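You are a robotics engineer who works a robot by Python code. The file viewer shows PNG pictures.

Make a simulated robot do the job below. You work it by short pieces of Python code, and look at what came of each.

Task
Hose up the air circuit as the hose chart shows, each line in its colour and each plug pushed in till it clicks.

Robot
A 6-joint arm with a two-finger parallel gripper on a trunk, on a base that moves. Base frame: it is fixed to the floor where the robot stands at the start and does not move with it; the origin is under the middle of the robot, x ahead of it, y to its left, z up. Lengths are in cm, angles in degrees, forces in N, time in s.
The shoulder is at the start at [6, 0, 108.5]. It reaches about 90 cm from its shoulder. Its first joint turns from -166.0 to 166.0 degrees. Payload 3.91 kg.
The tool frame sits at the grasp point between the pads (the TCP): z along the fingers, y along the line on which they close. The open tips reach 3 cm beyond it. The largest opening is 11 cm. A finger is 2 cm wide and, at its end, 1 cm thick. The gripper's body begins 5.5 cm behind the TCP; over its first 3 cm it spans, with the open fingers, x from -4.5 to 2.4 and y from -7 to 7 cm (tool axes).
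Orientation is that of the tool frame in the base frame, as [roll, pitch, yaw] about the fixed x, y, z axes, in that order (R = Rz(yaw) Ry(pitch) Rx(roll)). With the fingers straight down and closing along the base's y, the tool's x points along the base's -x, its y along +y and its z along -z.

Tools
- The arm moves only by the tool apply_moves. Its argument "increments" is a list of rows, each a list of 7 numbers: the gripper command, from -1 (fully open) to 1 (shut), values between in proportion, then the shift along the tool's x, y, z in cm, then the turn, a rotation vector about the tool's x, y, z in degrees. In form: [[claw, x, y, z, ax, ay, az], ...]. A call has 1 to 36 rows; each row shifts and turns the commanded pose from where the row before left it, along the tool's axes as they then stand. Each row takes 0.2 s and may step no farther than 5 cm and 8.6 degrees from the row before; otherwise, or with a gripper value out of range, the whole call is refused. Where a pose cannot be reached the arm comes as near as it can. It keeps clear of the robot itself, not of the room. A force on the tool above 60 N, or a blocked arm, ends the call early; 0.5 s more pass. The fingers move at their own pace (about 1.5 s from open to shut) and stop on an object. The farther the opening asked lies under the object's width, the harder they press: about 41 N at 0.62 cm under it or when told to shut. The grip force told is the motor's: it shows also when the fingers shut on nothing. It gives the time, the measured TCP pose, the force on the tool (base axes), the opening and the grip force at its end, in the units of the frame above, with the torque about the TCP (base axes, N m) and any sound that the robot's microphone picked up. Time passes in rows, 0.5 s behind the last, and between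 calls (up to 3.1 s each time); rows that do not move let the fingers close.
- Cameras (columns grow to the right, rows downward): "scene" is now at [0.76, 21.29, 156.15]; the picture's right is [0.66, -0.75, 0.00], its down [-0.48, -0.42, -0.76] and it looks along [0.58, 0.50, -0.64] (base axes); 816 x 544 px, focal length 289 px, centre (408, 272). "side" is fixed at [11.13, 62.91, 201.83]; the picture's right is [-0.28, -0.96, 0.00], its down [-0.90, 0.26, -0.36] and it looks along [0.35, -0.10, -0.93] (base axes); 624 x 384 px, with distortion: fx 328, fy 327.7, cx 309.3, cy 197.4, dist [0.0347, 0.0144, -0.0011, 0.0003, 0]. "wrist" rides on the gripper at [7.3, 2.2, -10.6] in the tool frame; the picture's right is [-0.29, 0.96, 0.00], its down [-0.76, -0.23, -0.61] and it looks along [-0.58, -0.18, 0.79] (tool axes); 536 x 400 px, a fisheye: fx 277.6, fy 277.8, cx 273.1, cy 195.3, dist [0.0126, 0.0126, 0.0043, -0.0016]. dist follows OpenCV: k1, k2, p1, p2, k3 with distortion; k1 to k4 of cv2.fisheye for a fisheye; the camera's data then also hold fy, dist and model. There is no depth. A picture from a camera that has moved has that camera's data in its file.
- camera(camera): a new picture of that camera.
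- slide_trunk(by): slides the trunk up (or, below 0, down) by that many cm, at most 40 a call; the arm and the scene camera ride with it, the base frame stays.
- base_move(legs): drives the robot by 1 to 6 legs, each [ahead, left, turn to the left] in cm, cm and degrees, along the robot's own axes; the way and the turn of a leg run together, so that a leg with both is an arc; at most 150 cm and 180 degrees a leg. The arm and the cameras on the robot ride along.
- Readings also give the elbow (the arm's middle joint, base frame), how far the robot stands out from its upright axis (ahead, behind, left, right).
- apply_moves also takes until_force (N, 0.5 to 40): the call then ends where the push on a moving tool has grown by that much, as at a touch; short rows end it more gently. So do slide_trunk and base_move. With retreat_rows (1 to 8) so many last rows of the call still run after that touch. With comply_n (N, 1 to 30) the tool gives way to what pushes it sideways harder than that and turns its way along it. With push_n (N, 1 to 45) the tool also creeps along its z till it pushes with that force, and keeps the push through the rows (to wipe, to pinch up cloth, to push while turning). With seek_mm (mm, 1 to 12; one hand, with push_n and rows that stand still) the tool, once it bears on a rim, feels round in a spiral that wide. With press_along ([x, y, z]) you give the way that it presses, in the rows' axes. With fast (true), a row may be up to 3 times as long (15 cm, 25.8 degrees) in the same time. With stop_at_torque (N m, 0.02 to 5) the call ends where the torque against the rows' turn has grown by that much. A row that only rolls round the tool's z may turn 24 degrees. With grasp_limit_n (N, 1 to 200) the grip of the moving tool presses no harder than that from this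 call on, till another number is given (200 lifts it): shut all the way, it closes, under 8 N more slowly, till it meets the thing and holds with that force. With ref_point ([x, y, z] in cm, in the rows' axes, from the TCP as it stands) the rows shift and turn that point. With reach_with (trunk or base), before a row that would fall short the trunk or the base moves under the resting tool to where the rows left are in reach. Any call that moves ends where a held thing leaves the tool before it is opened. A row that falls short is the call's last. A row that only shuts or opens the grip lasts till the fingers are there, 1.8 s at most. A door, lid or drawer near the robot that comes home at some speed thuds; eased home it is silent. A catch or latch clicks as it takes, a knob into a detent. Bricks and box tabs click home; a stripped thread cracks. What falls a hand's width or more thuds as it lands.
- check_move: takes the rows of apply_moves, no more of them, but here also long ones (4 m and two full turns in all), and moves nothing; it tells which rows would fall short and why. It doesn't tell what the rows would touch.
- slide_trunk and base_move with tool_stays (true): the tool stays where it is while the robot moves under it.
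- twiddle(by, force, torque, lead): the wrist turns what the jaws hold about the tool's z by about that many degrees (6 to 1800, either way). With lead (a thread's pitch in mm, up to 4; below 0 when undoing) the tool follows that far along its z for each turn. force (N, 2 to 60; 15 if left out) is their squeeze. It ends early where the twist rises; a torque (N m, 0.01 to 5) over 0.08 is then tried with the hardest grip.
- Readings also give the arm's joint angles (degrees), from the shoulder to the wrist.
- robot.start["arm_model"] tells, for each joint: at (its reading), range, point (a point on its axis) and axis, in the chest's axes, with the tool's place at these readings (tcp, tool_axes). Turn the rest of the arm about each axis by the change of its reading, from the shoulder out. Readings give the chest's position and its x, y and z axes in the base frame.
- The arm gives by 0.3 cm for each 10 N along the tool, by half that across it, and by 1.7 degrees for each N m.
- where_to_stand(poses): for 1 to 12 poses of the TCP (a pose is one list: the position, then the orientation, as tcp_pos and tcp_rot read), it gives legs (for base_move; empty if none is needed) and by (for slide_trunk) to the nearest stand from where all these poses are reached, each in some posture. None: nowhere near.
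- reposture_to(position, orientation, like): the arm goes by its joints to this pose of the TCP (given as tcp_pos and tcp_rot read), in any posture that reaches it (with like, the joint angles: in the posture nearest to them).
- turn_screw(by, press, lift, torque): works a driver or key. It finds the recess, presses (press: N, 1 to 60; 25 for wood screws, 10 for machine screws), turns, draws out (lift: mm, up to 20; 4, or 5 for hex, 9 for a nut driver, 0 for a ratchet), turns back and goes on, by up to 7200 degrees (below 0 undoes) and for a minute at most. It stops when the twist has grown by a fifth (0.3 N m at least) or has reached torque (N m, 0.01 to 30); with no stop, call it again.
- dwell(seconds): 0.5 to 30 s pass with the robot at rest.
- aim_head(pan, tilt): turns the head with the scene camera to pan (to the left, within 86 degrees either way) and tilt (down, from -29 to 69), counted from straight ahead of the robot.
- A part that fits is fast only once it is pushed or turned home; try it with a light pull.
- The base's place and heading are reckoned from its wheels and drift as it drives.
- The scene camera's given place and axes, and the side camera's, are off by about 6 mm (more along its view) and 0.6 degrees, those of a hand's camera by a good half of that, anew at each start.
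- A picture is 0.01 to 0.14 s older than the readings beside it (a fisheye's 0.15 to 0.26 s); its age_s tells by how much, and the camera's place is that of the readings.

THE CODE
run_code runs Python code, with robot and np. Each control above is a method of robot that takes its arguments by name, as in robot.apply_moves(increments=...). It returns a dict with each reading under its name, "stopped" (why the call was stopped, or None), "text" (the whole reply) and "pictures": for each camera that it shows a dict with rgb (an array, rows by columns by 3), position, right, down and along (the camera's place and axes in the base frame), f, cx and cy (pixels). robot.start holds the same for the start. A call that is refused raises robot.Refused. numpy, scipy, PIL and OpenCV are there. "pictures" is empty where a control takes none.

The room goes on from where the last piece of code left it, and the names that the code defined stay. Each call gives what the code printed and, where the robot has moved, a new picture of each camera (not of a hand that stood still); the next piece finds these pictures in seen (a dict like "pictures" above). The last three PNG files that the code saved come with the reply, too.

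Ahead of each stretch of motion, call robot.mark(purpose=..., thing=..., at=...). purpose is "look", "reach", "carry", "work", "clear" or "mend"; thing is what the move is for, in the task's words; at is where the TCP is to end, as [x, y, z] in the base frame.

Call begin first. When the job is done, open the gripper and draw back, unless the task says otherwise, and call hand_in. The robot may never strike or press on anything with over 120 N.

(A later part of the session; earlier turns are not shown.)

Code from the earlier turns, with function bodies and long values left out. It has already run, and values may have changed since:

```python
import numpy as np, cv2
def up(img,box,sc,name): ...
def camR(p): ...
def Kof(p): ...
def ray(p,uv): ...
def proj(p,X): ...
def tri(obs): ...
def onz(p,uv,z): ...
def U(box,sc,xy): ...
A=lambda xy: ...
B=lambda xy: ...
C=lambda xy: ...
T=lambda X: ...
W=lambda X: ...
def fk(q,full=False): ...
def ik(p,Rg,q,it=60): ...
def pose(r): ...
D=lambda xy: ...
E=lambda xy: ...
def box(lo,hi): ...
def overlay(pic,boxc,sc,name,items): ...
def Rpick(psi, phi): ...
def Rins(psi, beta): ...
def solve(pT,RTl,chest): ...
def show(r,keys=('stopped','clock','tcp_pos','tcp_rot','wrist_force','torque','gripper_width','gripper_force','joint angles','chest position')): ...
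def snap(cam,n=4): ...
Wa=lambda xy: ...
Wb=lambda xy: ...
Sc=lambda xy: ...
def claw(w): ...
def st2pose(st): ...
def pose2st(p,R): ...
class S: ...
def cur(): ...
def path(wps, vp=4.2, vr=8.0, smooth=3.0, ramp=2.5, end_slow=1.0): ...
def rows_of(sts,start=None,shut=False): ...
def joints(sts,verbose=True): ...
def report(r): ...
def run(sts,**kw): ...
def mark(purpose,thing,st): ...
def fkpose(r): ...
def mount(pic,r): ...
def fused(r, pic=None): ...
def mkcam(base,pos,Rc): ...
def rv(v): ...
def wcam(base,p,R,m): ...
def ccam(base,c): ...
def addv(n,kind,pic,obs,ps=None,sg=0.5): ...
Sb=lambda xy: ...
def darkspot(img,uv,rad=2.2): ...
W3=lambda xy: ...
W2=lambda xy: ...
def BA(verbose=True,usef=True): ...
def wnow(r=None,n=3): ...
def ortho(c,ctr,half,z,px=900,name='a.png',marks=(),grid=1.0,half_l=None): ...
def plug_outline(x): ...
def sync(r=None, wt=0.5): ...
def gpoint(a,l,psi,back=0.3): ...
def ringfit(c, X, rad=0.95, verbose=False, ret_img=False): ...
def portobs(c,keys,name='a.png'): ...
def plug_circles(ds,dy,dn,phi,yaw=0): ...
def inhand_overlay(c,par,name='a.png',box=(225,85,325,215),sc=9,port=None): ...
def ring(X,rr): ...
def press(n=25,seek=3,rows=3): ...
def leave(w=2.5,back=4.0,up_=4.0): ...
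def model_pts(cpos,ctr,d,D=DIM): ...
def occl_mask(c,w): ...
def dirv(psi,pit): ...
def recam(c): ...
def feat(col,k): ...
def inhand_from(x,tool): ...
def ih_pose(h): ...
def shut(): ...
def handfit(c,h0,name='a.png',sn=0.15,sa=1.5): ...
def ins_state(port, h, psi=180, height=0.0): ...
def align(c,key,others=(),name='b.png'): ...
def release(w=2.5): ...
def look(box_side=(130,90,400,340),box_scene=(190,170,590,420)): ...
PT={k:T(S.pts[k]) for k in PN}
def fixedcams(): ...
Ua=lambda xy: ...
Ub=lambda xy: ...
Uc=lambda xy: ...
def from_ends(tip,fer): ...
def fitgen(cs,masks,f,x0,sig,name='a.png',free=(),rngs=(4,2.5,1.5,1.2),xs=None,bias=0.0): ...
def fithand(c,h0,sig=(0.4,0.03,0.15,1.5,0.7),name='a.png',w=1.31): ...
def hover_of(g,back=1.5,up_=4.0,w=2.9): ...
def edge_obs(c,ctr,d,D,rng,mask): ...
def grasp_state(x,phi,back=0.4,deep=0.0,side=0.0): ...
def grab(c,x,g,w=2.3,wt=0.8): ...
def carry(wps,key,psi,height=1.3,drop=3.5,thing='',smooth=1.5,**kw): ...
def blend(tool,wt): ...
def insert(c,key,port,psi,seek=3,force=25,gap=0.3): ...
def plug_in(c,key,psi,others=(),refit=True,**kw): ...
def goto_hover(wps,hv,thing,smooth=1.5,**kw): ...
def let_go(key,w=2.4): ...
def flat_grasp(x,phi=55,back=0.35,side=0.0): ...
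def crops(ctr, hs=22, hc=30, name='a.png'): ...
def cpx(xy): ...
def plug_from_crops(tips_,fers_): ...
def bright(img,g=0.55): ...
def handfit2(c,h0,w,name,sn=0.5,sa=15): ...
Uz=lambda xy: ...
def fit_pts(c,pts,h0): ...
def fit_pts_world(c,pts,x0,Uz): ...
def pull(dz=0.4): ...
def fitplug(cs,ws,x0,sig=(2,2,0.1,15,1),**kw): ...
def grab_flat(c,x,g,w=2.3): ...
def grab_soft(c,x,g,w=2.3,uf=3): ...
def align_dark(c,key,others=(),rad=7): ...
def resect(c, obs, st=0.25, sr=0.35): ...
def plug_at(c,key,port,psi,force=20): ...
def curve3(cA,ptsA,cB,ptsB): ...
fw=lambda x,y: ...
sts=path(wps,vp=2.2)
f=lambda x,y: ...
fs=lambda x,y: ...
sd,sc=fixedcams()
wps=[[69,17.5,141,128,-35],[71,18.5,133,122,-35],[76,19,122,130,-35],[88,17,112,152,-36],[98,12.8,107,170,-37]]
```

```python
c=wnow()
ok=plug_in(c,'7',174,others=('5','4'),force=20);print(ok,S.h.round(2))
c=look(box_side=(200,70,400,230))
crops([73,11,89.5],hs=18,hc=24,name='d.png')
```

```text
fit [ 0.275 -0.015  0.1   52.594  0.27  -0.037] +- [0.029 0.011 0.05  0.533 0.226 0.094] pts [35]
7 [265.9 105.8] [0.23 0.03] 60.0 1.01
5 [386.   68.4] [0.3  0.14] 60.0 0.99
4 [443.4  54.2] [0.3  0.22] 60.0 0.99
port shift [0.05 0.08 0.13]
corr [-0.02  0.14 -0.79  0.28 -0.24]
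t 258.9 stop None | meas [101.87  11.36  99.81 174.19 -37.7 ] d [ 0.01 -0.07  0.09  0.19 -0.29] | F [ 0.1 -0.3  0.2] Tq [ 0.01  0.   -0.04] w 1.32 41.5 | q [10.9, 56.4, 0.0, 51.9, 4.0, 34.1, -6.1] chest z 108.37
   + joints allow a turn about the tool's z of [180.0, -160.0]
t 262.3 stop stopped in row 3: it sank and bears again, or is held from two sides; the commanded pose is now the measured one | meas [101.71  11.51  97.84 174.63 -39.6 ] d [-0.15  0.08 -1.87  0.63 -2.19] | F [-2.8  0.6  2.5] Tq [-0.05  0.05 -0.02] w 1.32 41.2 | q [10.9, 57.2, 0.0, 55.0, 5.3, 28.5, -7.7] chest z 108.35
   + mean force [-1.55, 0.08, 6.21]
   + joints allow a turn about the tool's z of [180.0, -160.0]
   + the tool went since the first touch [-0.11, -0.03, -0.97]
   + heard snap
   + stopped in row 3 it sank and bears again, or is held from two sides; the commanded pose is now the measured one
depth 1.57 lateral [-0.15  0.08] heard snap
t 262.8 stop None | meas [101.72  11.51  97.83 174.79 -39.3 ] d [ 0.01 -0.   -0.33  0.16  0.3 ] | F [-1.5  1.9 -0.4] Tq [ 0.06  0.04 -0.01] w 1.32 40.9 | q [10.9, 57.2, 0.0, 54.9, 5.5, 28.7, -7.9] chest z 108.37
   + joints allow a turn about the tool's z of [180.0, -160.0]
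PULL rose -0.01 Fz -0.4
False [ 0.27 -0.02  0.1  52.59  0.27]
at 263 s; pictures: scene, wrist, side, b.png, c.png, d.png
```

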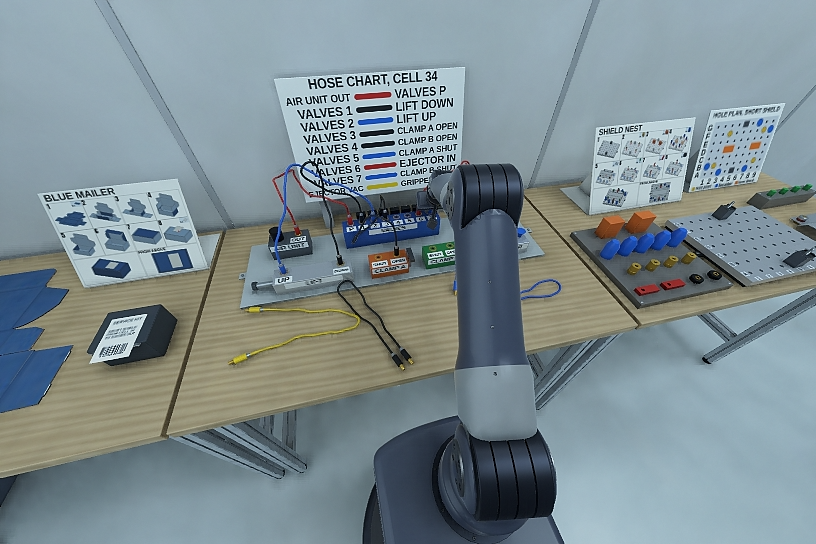

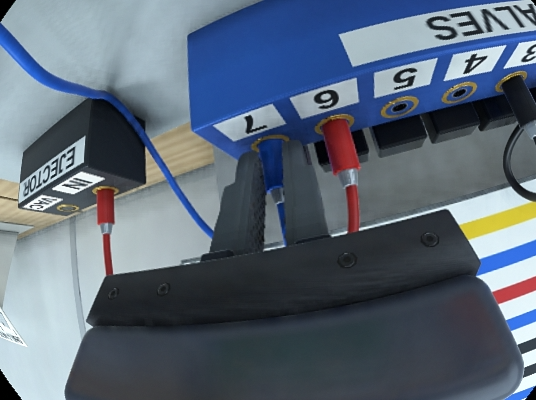

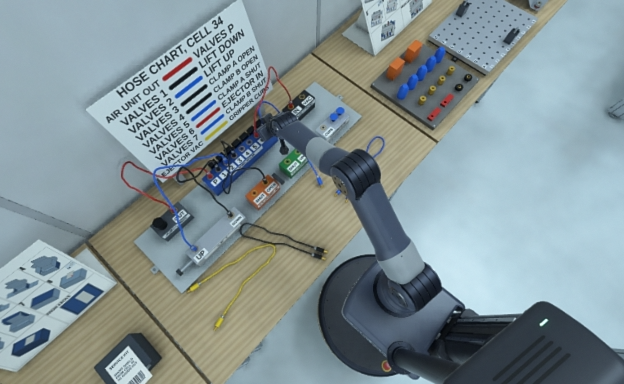

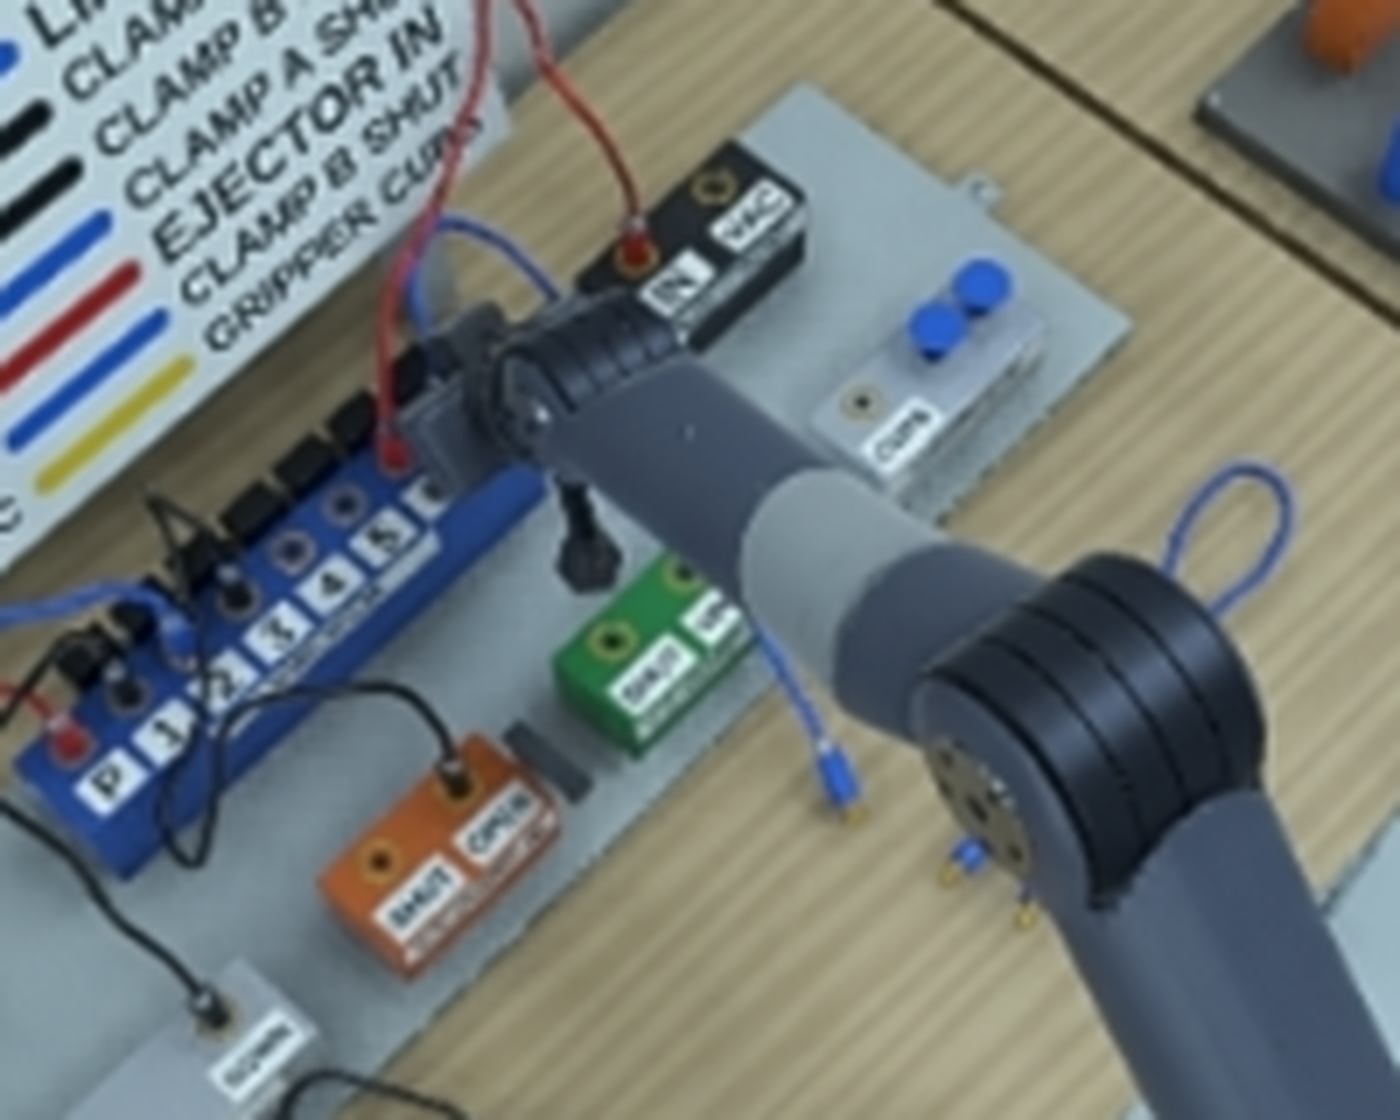

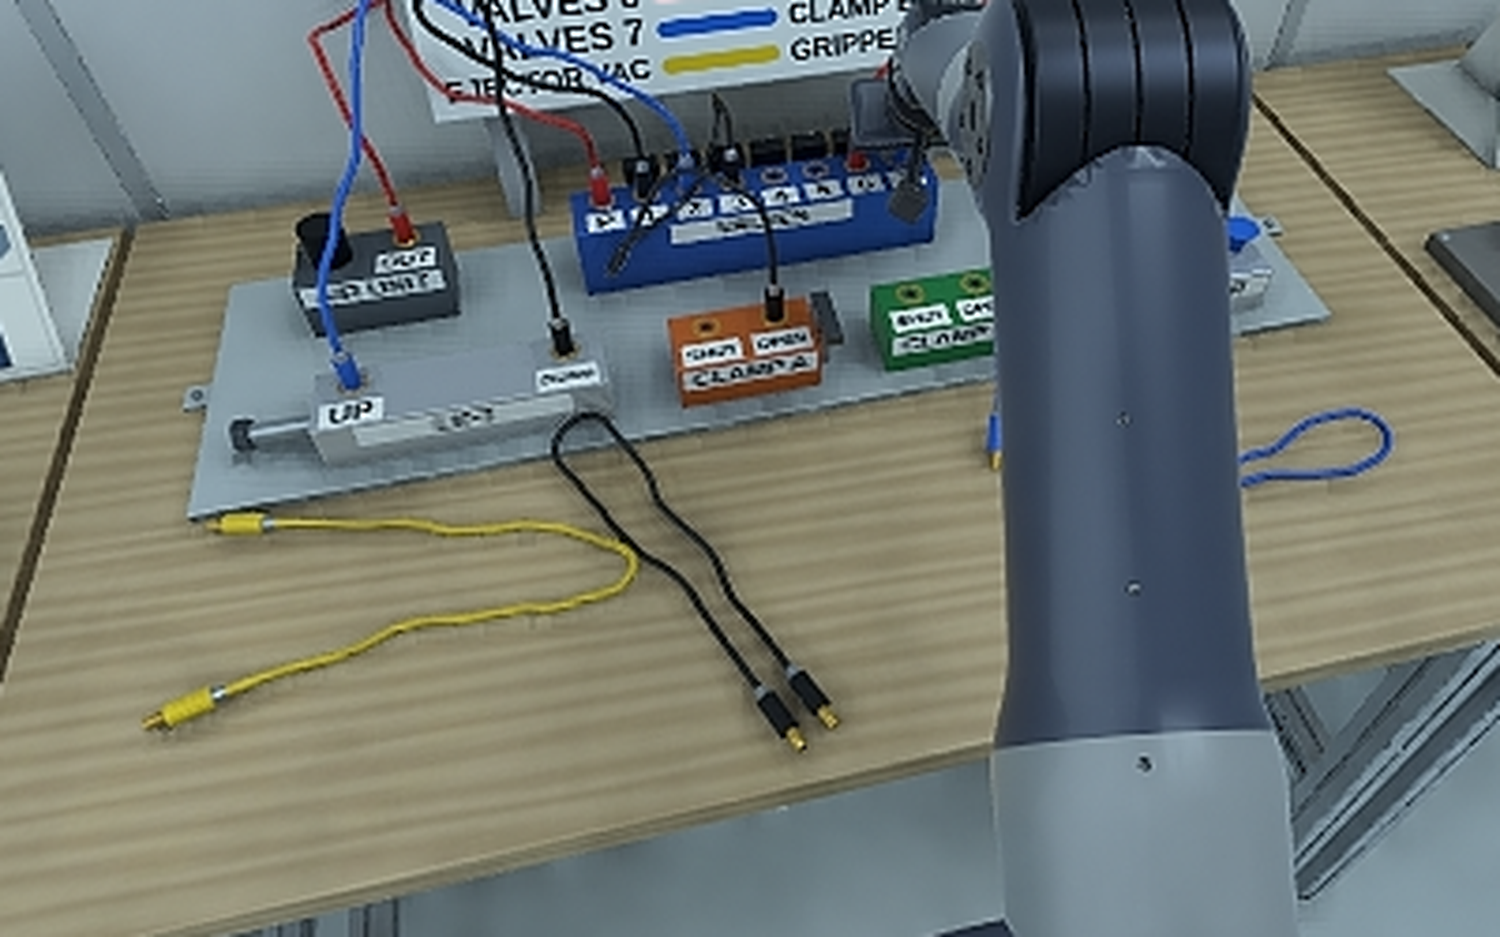

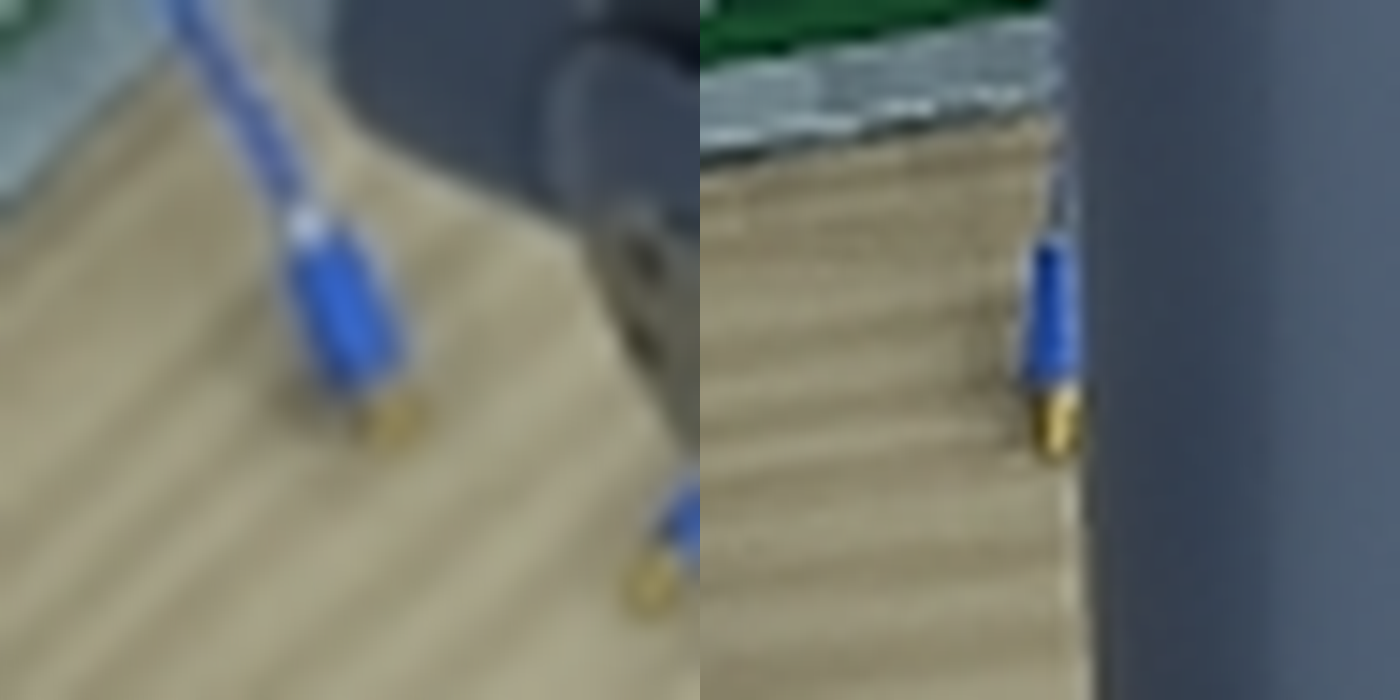

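```python
x0=plug_from_crops([(403,447),(1057,462)],[(305,222),(1055,215)])
x0[2]=88.4+2.53*np.sin(np.radians(-x0[4]))
g=grasp_state(x0,26,back=0.4,deep=0.2);hv=hover_of(g,1.5,4.5,w=2.6);print(np.round(hv,1))
let_go('7',2.2)
r=goto_hover([leave(2.2,4,3),[88,13,106,173,-24,2.6],[78,12,102,170,6,2.6]],hv,'far plug of the blue hose from VALVES 7')
c=look(box_side=(200,70,400,230))
x=fitplug([c],[2.6],x0=list(x0),sig=(1,1,0.3,10,6),name='d.png');print('tip-on-table z',88.4+2.53*np.sin(np.radians(-x[4])))
```

```text
[ 73.67  10.88  89.93 165.48 -40.22] len 4.98 [0.05 0.05 0.1  0.1 ]
[ 75.5  10.4  94.6 165.5  26.    2.6]
t 263.4 stop None | meas [101.86  11.41  98.06 174.73 -39.7 ] d [ 0.15 -0.11 -0.11  0.1  -0.1 ] | F [0.3 0.5 0.6] Tq [ 0.03  0.02 -0.02] w 2.24 0.1 | q [10.9, 57.0, 0.0, 54.9, 5.5, 28.5, -7.9] chest z 108.37
   + mean force [-1.03, -0.17, -0.24]
   + joints allow a turn about the tool's z of [180.0, -160.0]
n 13 qend [16. 55. 58.  0. 93.  0.] min [11. 36. 55. -0. 27. -8.] max [16. 57. 71.  6. 93.  0.] maxstep [1. 5. 5. 2. 9. 2.] err 0.01
t 266.3 stop None | meas [ 75.66  10.33  94.67 165.64  26.2 ] d [ 0.11 -0.06  0.03  0.17  0.2 ] | F [-0.3 -0.3  0.4] Tq [0.01 0.01 0.01] w 2.63 0.0 | q [16.0, 55.8, 0.0, 57.1, 0.1, 93.3, -0.1] chest z 108.37
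   + joints allow a turn about the tool's z of [170.0, -170.0]
fit [ 73.78   10.574  89.685 162.309 -28.961  -0.   ] +- [0.017 0.02  0.173 0.419 0.846 0.001] pts [60]
tip-on-table z 89.62506278058142
at 266 s; pictures: scene, wrist, side, b.png, c.png, d.png
```

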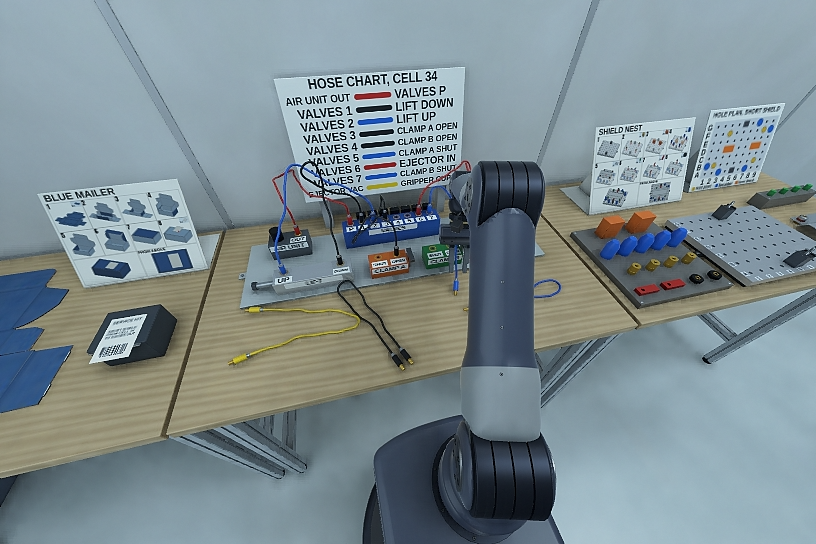

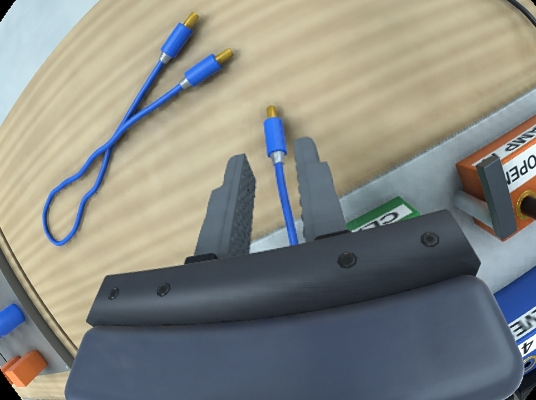

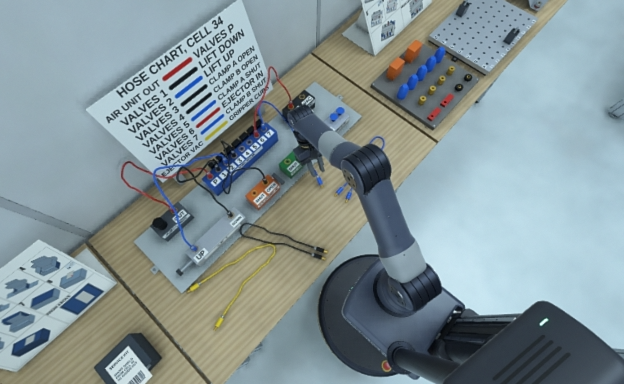

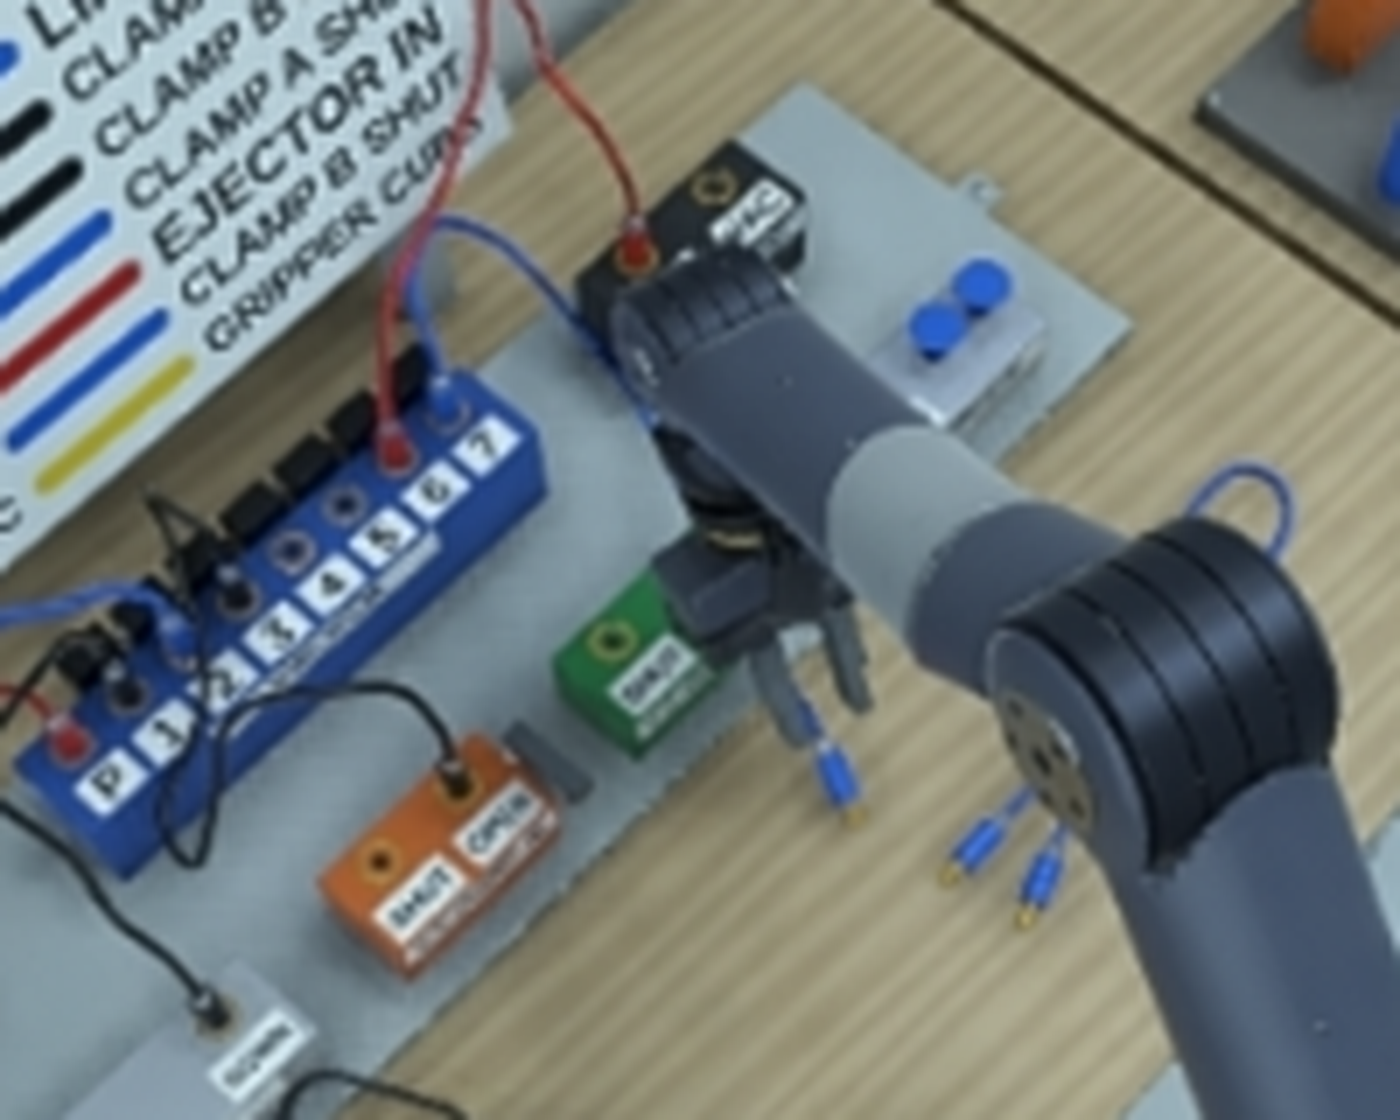

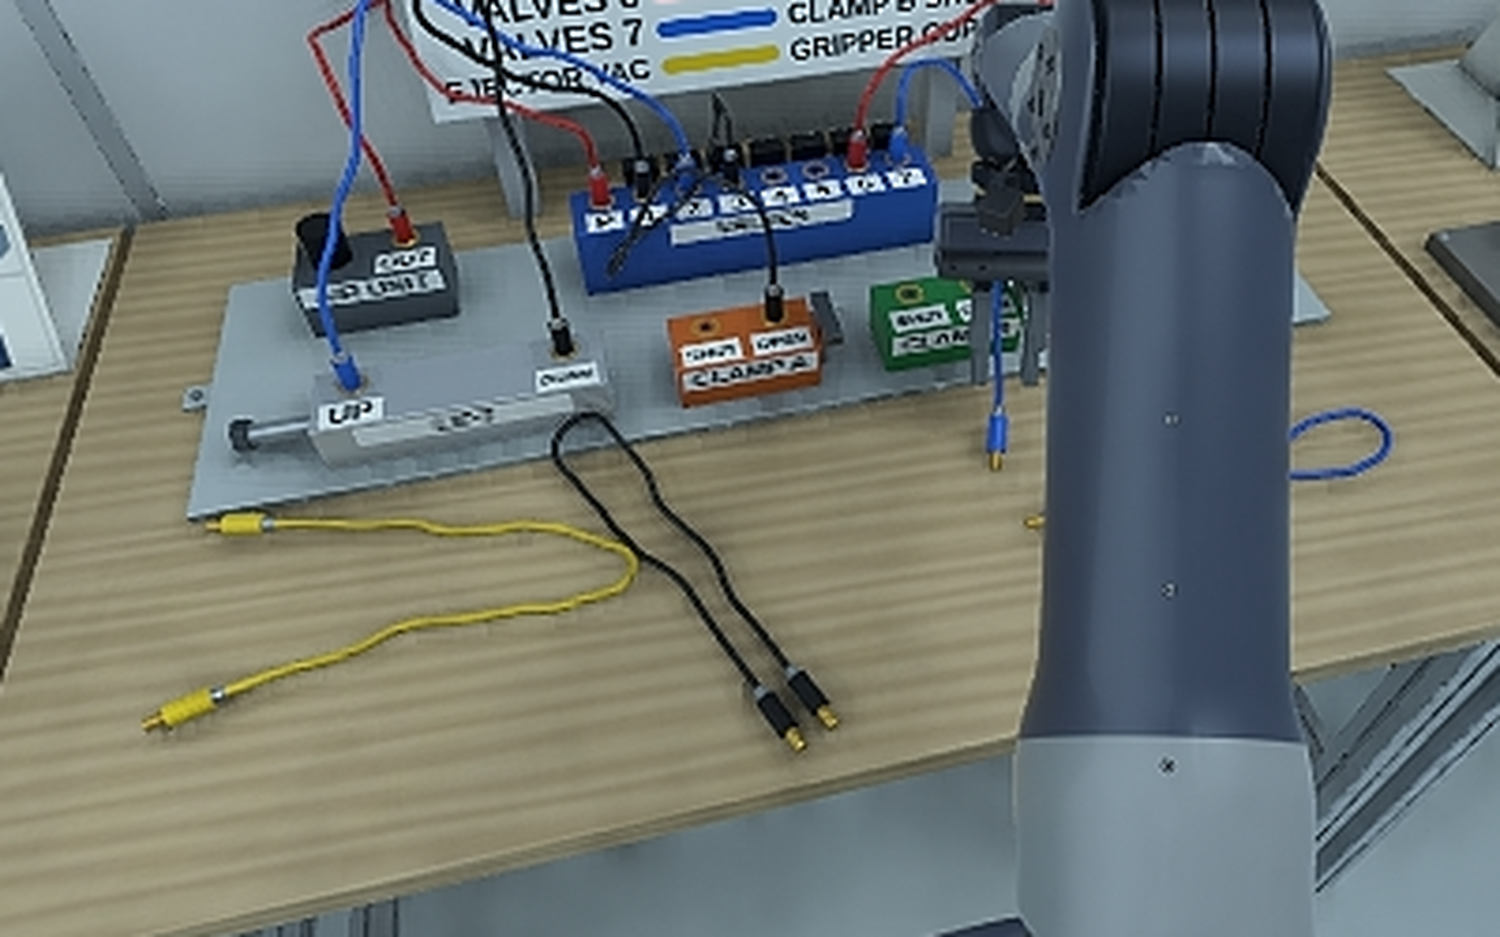

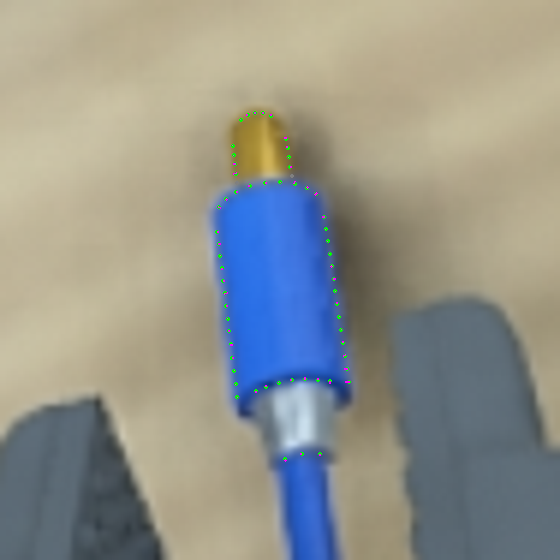

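```python
x=fitplug([c],[2.6],x0=[73.78,10.57,89.67,162.3,-30.5],sig=(1,1,0.08,10,2),name=None)
g=grasp_state(x,21,back=0.45,deep=0.25);print(np.round(g,2))
mark('reach','far plug of the blue hose from VALVES 7',g)
r=grab_soft(c,x,g,w=2.3)
c=wnow();S.h[4]=0;S.h=handfit(c,S.h,name='a.png');up(c['rgb'],(180,60,380,260),5,'b.png')
for psi in (160,168,180,195,205):
    hv=ins_state(PT['BS'],S.h,psi,1.3);e=ins_state(PT['BS'],S.h,psi,-1.5);e[4]-=3
    joints(path([[74,10.4,96,163,18,0],[78,11,106,(163+psi)/2,-15,0],hv+[0],e+[0]],smooth=1))
```

```text
fit [ 73.777  10.57   89.656 162.276 -28.846  -0.   ] +- [0.011 0.011 0.074 0.392 0.545 0.001] pts [60]
[ 74.27  10.41  89.65 162.28  21.  ]
t 267.3 stop None | meas [ 74.05  10.44  90.26 161.83  21.  ] d [-0.22  0.03 -0.19 -0.45  0.  ] | F [-0.2 -0.8 -0.4] Tq [ 0.01 -0.01  0.  ] w 2.31 0.0 | q [16.7, 54.2, 0.0, 67.5, 1.0, 79.4, 2.5] chest z 108.37
   + joints allow a turn about the tool's z of [170.0, -170.0]
t 268.5 stop None | meas [ 74.16  10.5   89.56 161.83  21.  ] d [-0.11  0.09 -0.09 -0.45  0.  ] | F [ 0.3  0.5 -1.2] Tq [-0.03 -0.01  0.01] w 2.31 0.0 | q [16.6, 55.1, 0.0, 67.2, 1.0, 78.7, 2.6] chest z 108.37
   + joints allow a turn about the tool's z of [170.0, -170.0]
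t 269.3 stop None | meas [ 74.15  10.54  89.6  161.83  21.1 ] d [-0.01  0.04  0.04  0.    0.1 ] | F [ 0.2 -0.5  0.2] Tq [-0.    0.04 -0.01] w 1.28 40.7 | q [16.6, 55.1, 0.0, 67.2, 1.0, 78.8, 2.6] chest z 108.37
   + mean force [0.05, -0.19, 0.15]
   + joints allow a turn about the tool's z of [170.0, -170.0]
h geom [ 0.29  0.    0.25 49.95  0.  ]
fit [ 0.155 -0.034  0.249 49.702 -0.005  0.037] +- [0.031 0.012 0.07  0.627 0.199 0.088] pts [42]
n 12 qend [  5.  41.  94. -78.  12.  90.] min [  5.  27.  67. -78.  12.   2.] max [17. 55. 94.  1. 81. 90.] maxstep [ 3.  6.  3. 29. 13. 30.] err 0.01
n 12 qend [  8.  41.  95. -78.   4.  82.] min [  8.  27.  67. -78.   4.   2.] max [17. 55. 95.  1. 81. 82.] maxstep [ 2.  6.  4. 33. 13. 33.] err 0.01
n 12 qend [ 12.  41.  95.  80.   7. -87.] min [ 12.  27.  67.  -0.   7. -87.] max [17. 55. 95. 80. 81.  3.] maxstep [ 1.  6.  3. 33. 13. 34.] err 0.01
n 13 qend [ 17.  42.  92.  73.  22. -95.] min [ 15.  28.  67.  -0.  22. -95.] max [17. 55. 92. 73. 81.  3.] maxstep [ 1.  5.  3. 21. 10. 23.] err 0.01
n 14 qend [ 20.  44.  88.  67.  31. -98.] min [ 15.  27.  67.  -0.  31. -98.] max [20. 55. 88. 67. 81.  3.] maxstep [ 1.  5.  3. 16.  8. 19.] err 0.01
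at 269 s; pictures: scene, wrist, side, a.png, b.png
```

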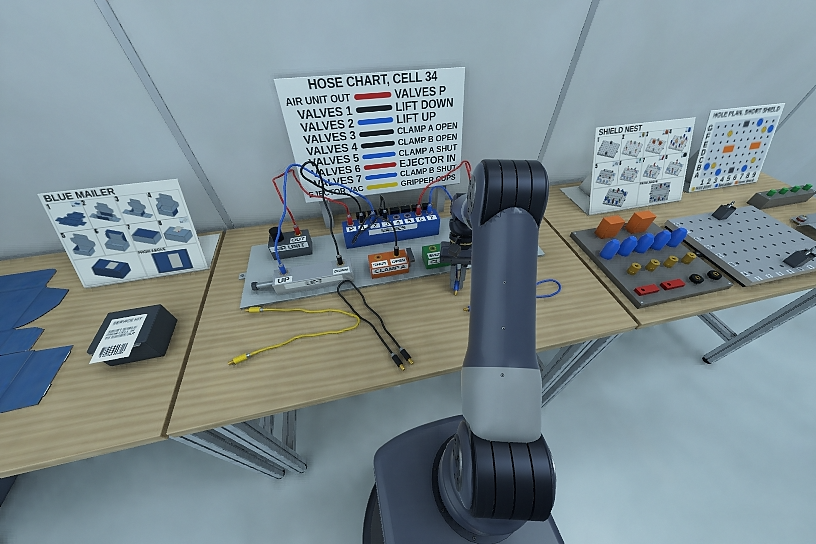

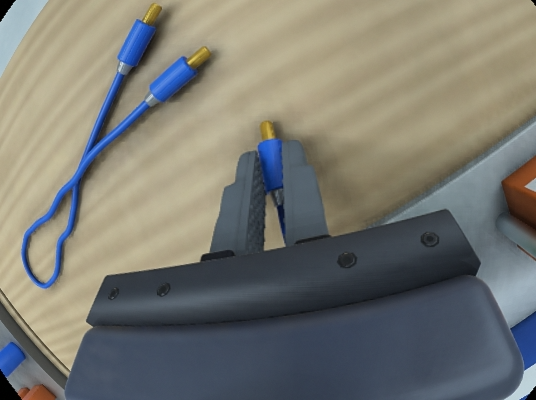

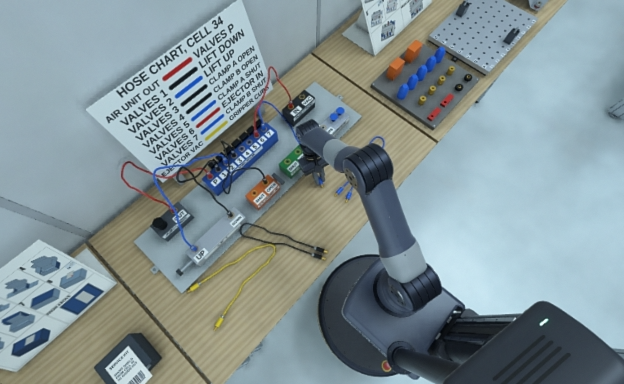

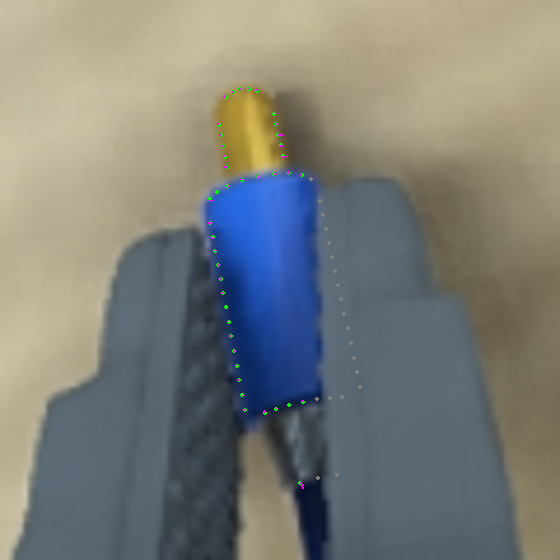

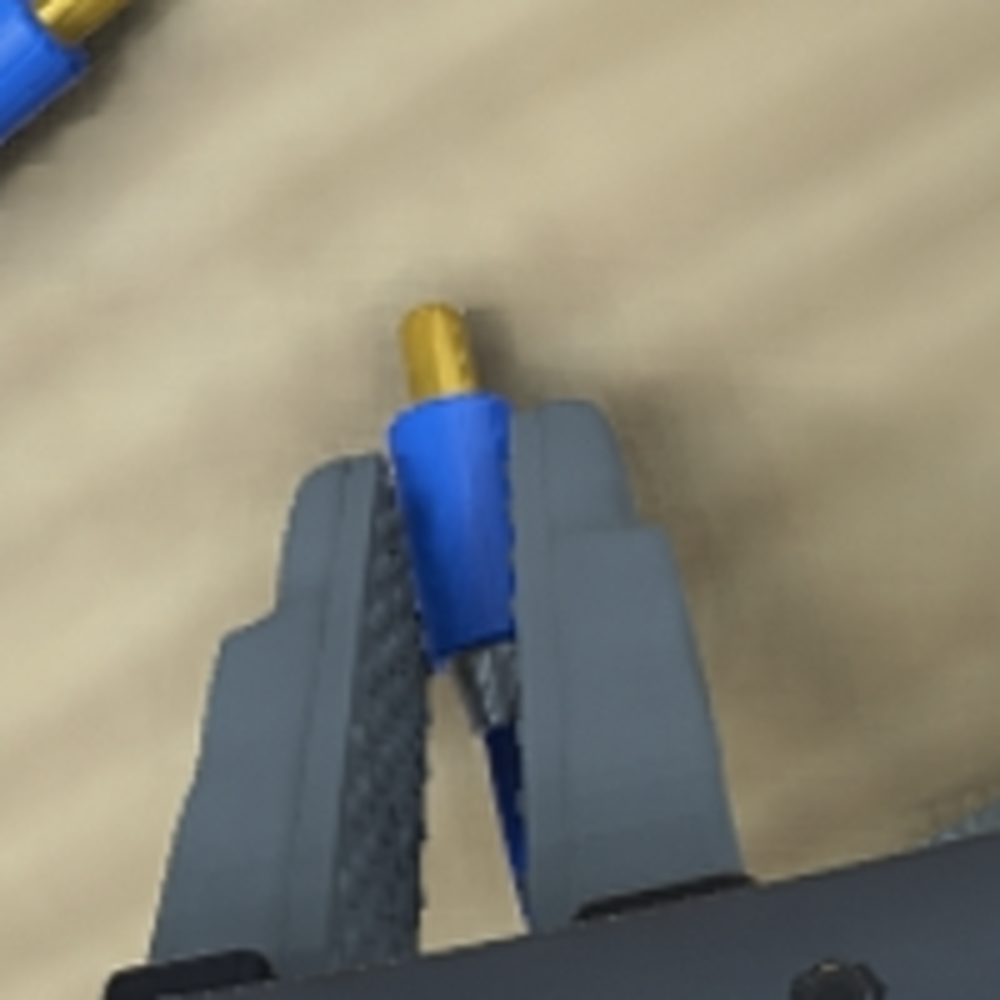

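```python
r=carry([[74.3,10.5,96,160,16],[77,12,106,152,-12],[83.5,14,105,148,-35]],'BS',147,drop=3,thing='blue hose plug',smooth=1.8,vr=7)
c=look(box_side=(200,70,400,230))
```

```text
n 13 qend [  1.  39.  89. -53.  26.  77.] min [  1.  26.  67. -53.  26.   3.] max [17. 55. 89.  1. 79. 77.] maxstep [ 3.  6.  3. 14.  7. 16.] err 0.01
t 272.6 stop None | meas [ 86.73  14.25  98.12 147.4  -40.4 ] d [-0.18  0.02  0.05  0.4  -0.1 ] | F [ 0.2 -0.4 -0.6] Tq [ 0.    0.02 -0.02] w 1.28 41.0 | q [1.5, 39.5, 0.0, 89.0, -53.8, 25.5, 76.9] chest z 108.37
   + joints allow a turn about the tool's z of [90.0, -250.0]
at 273 s; pictures: scene, wrist, side, a.png, b.png, c.png
```

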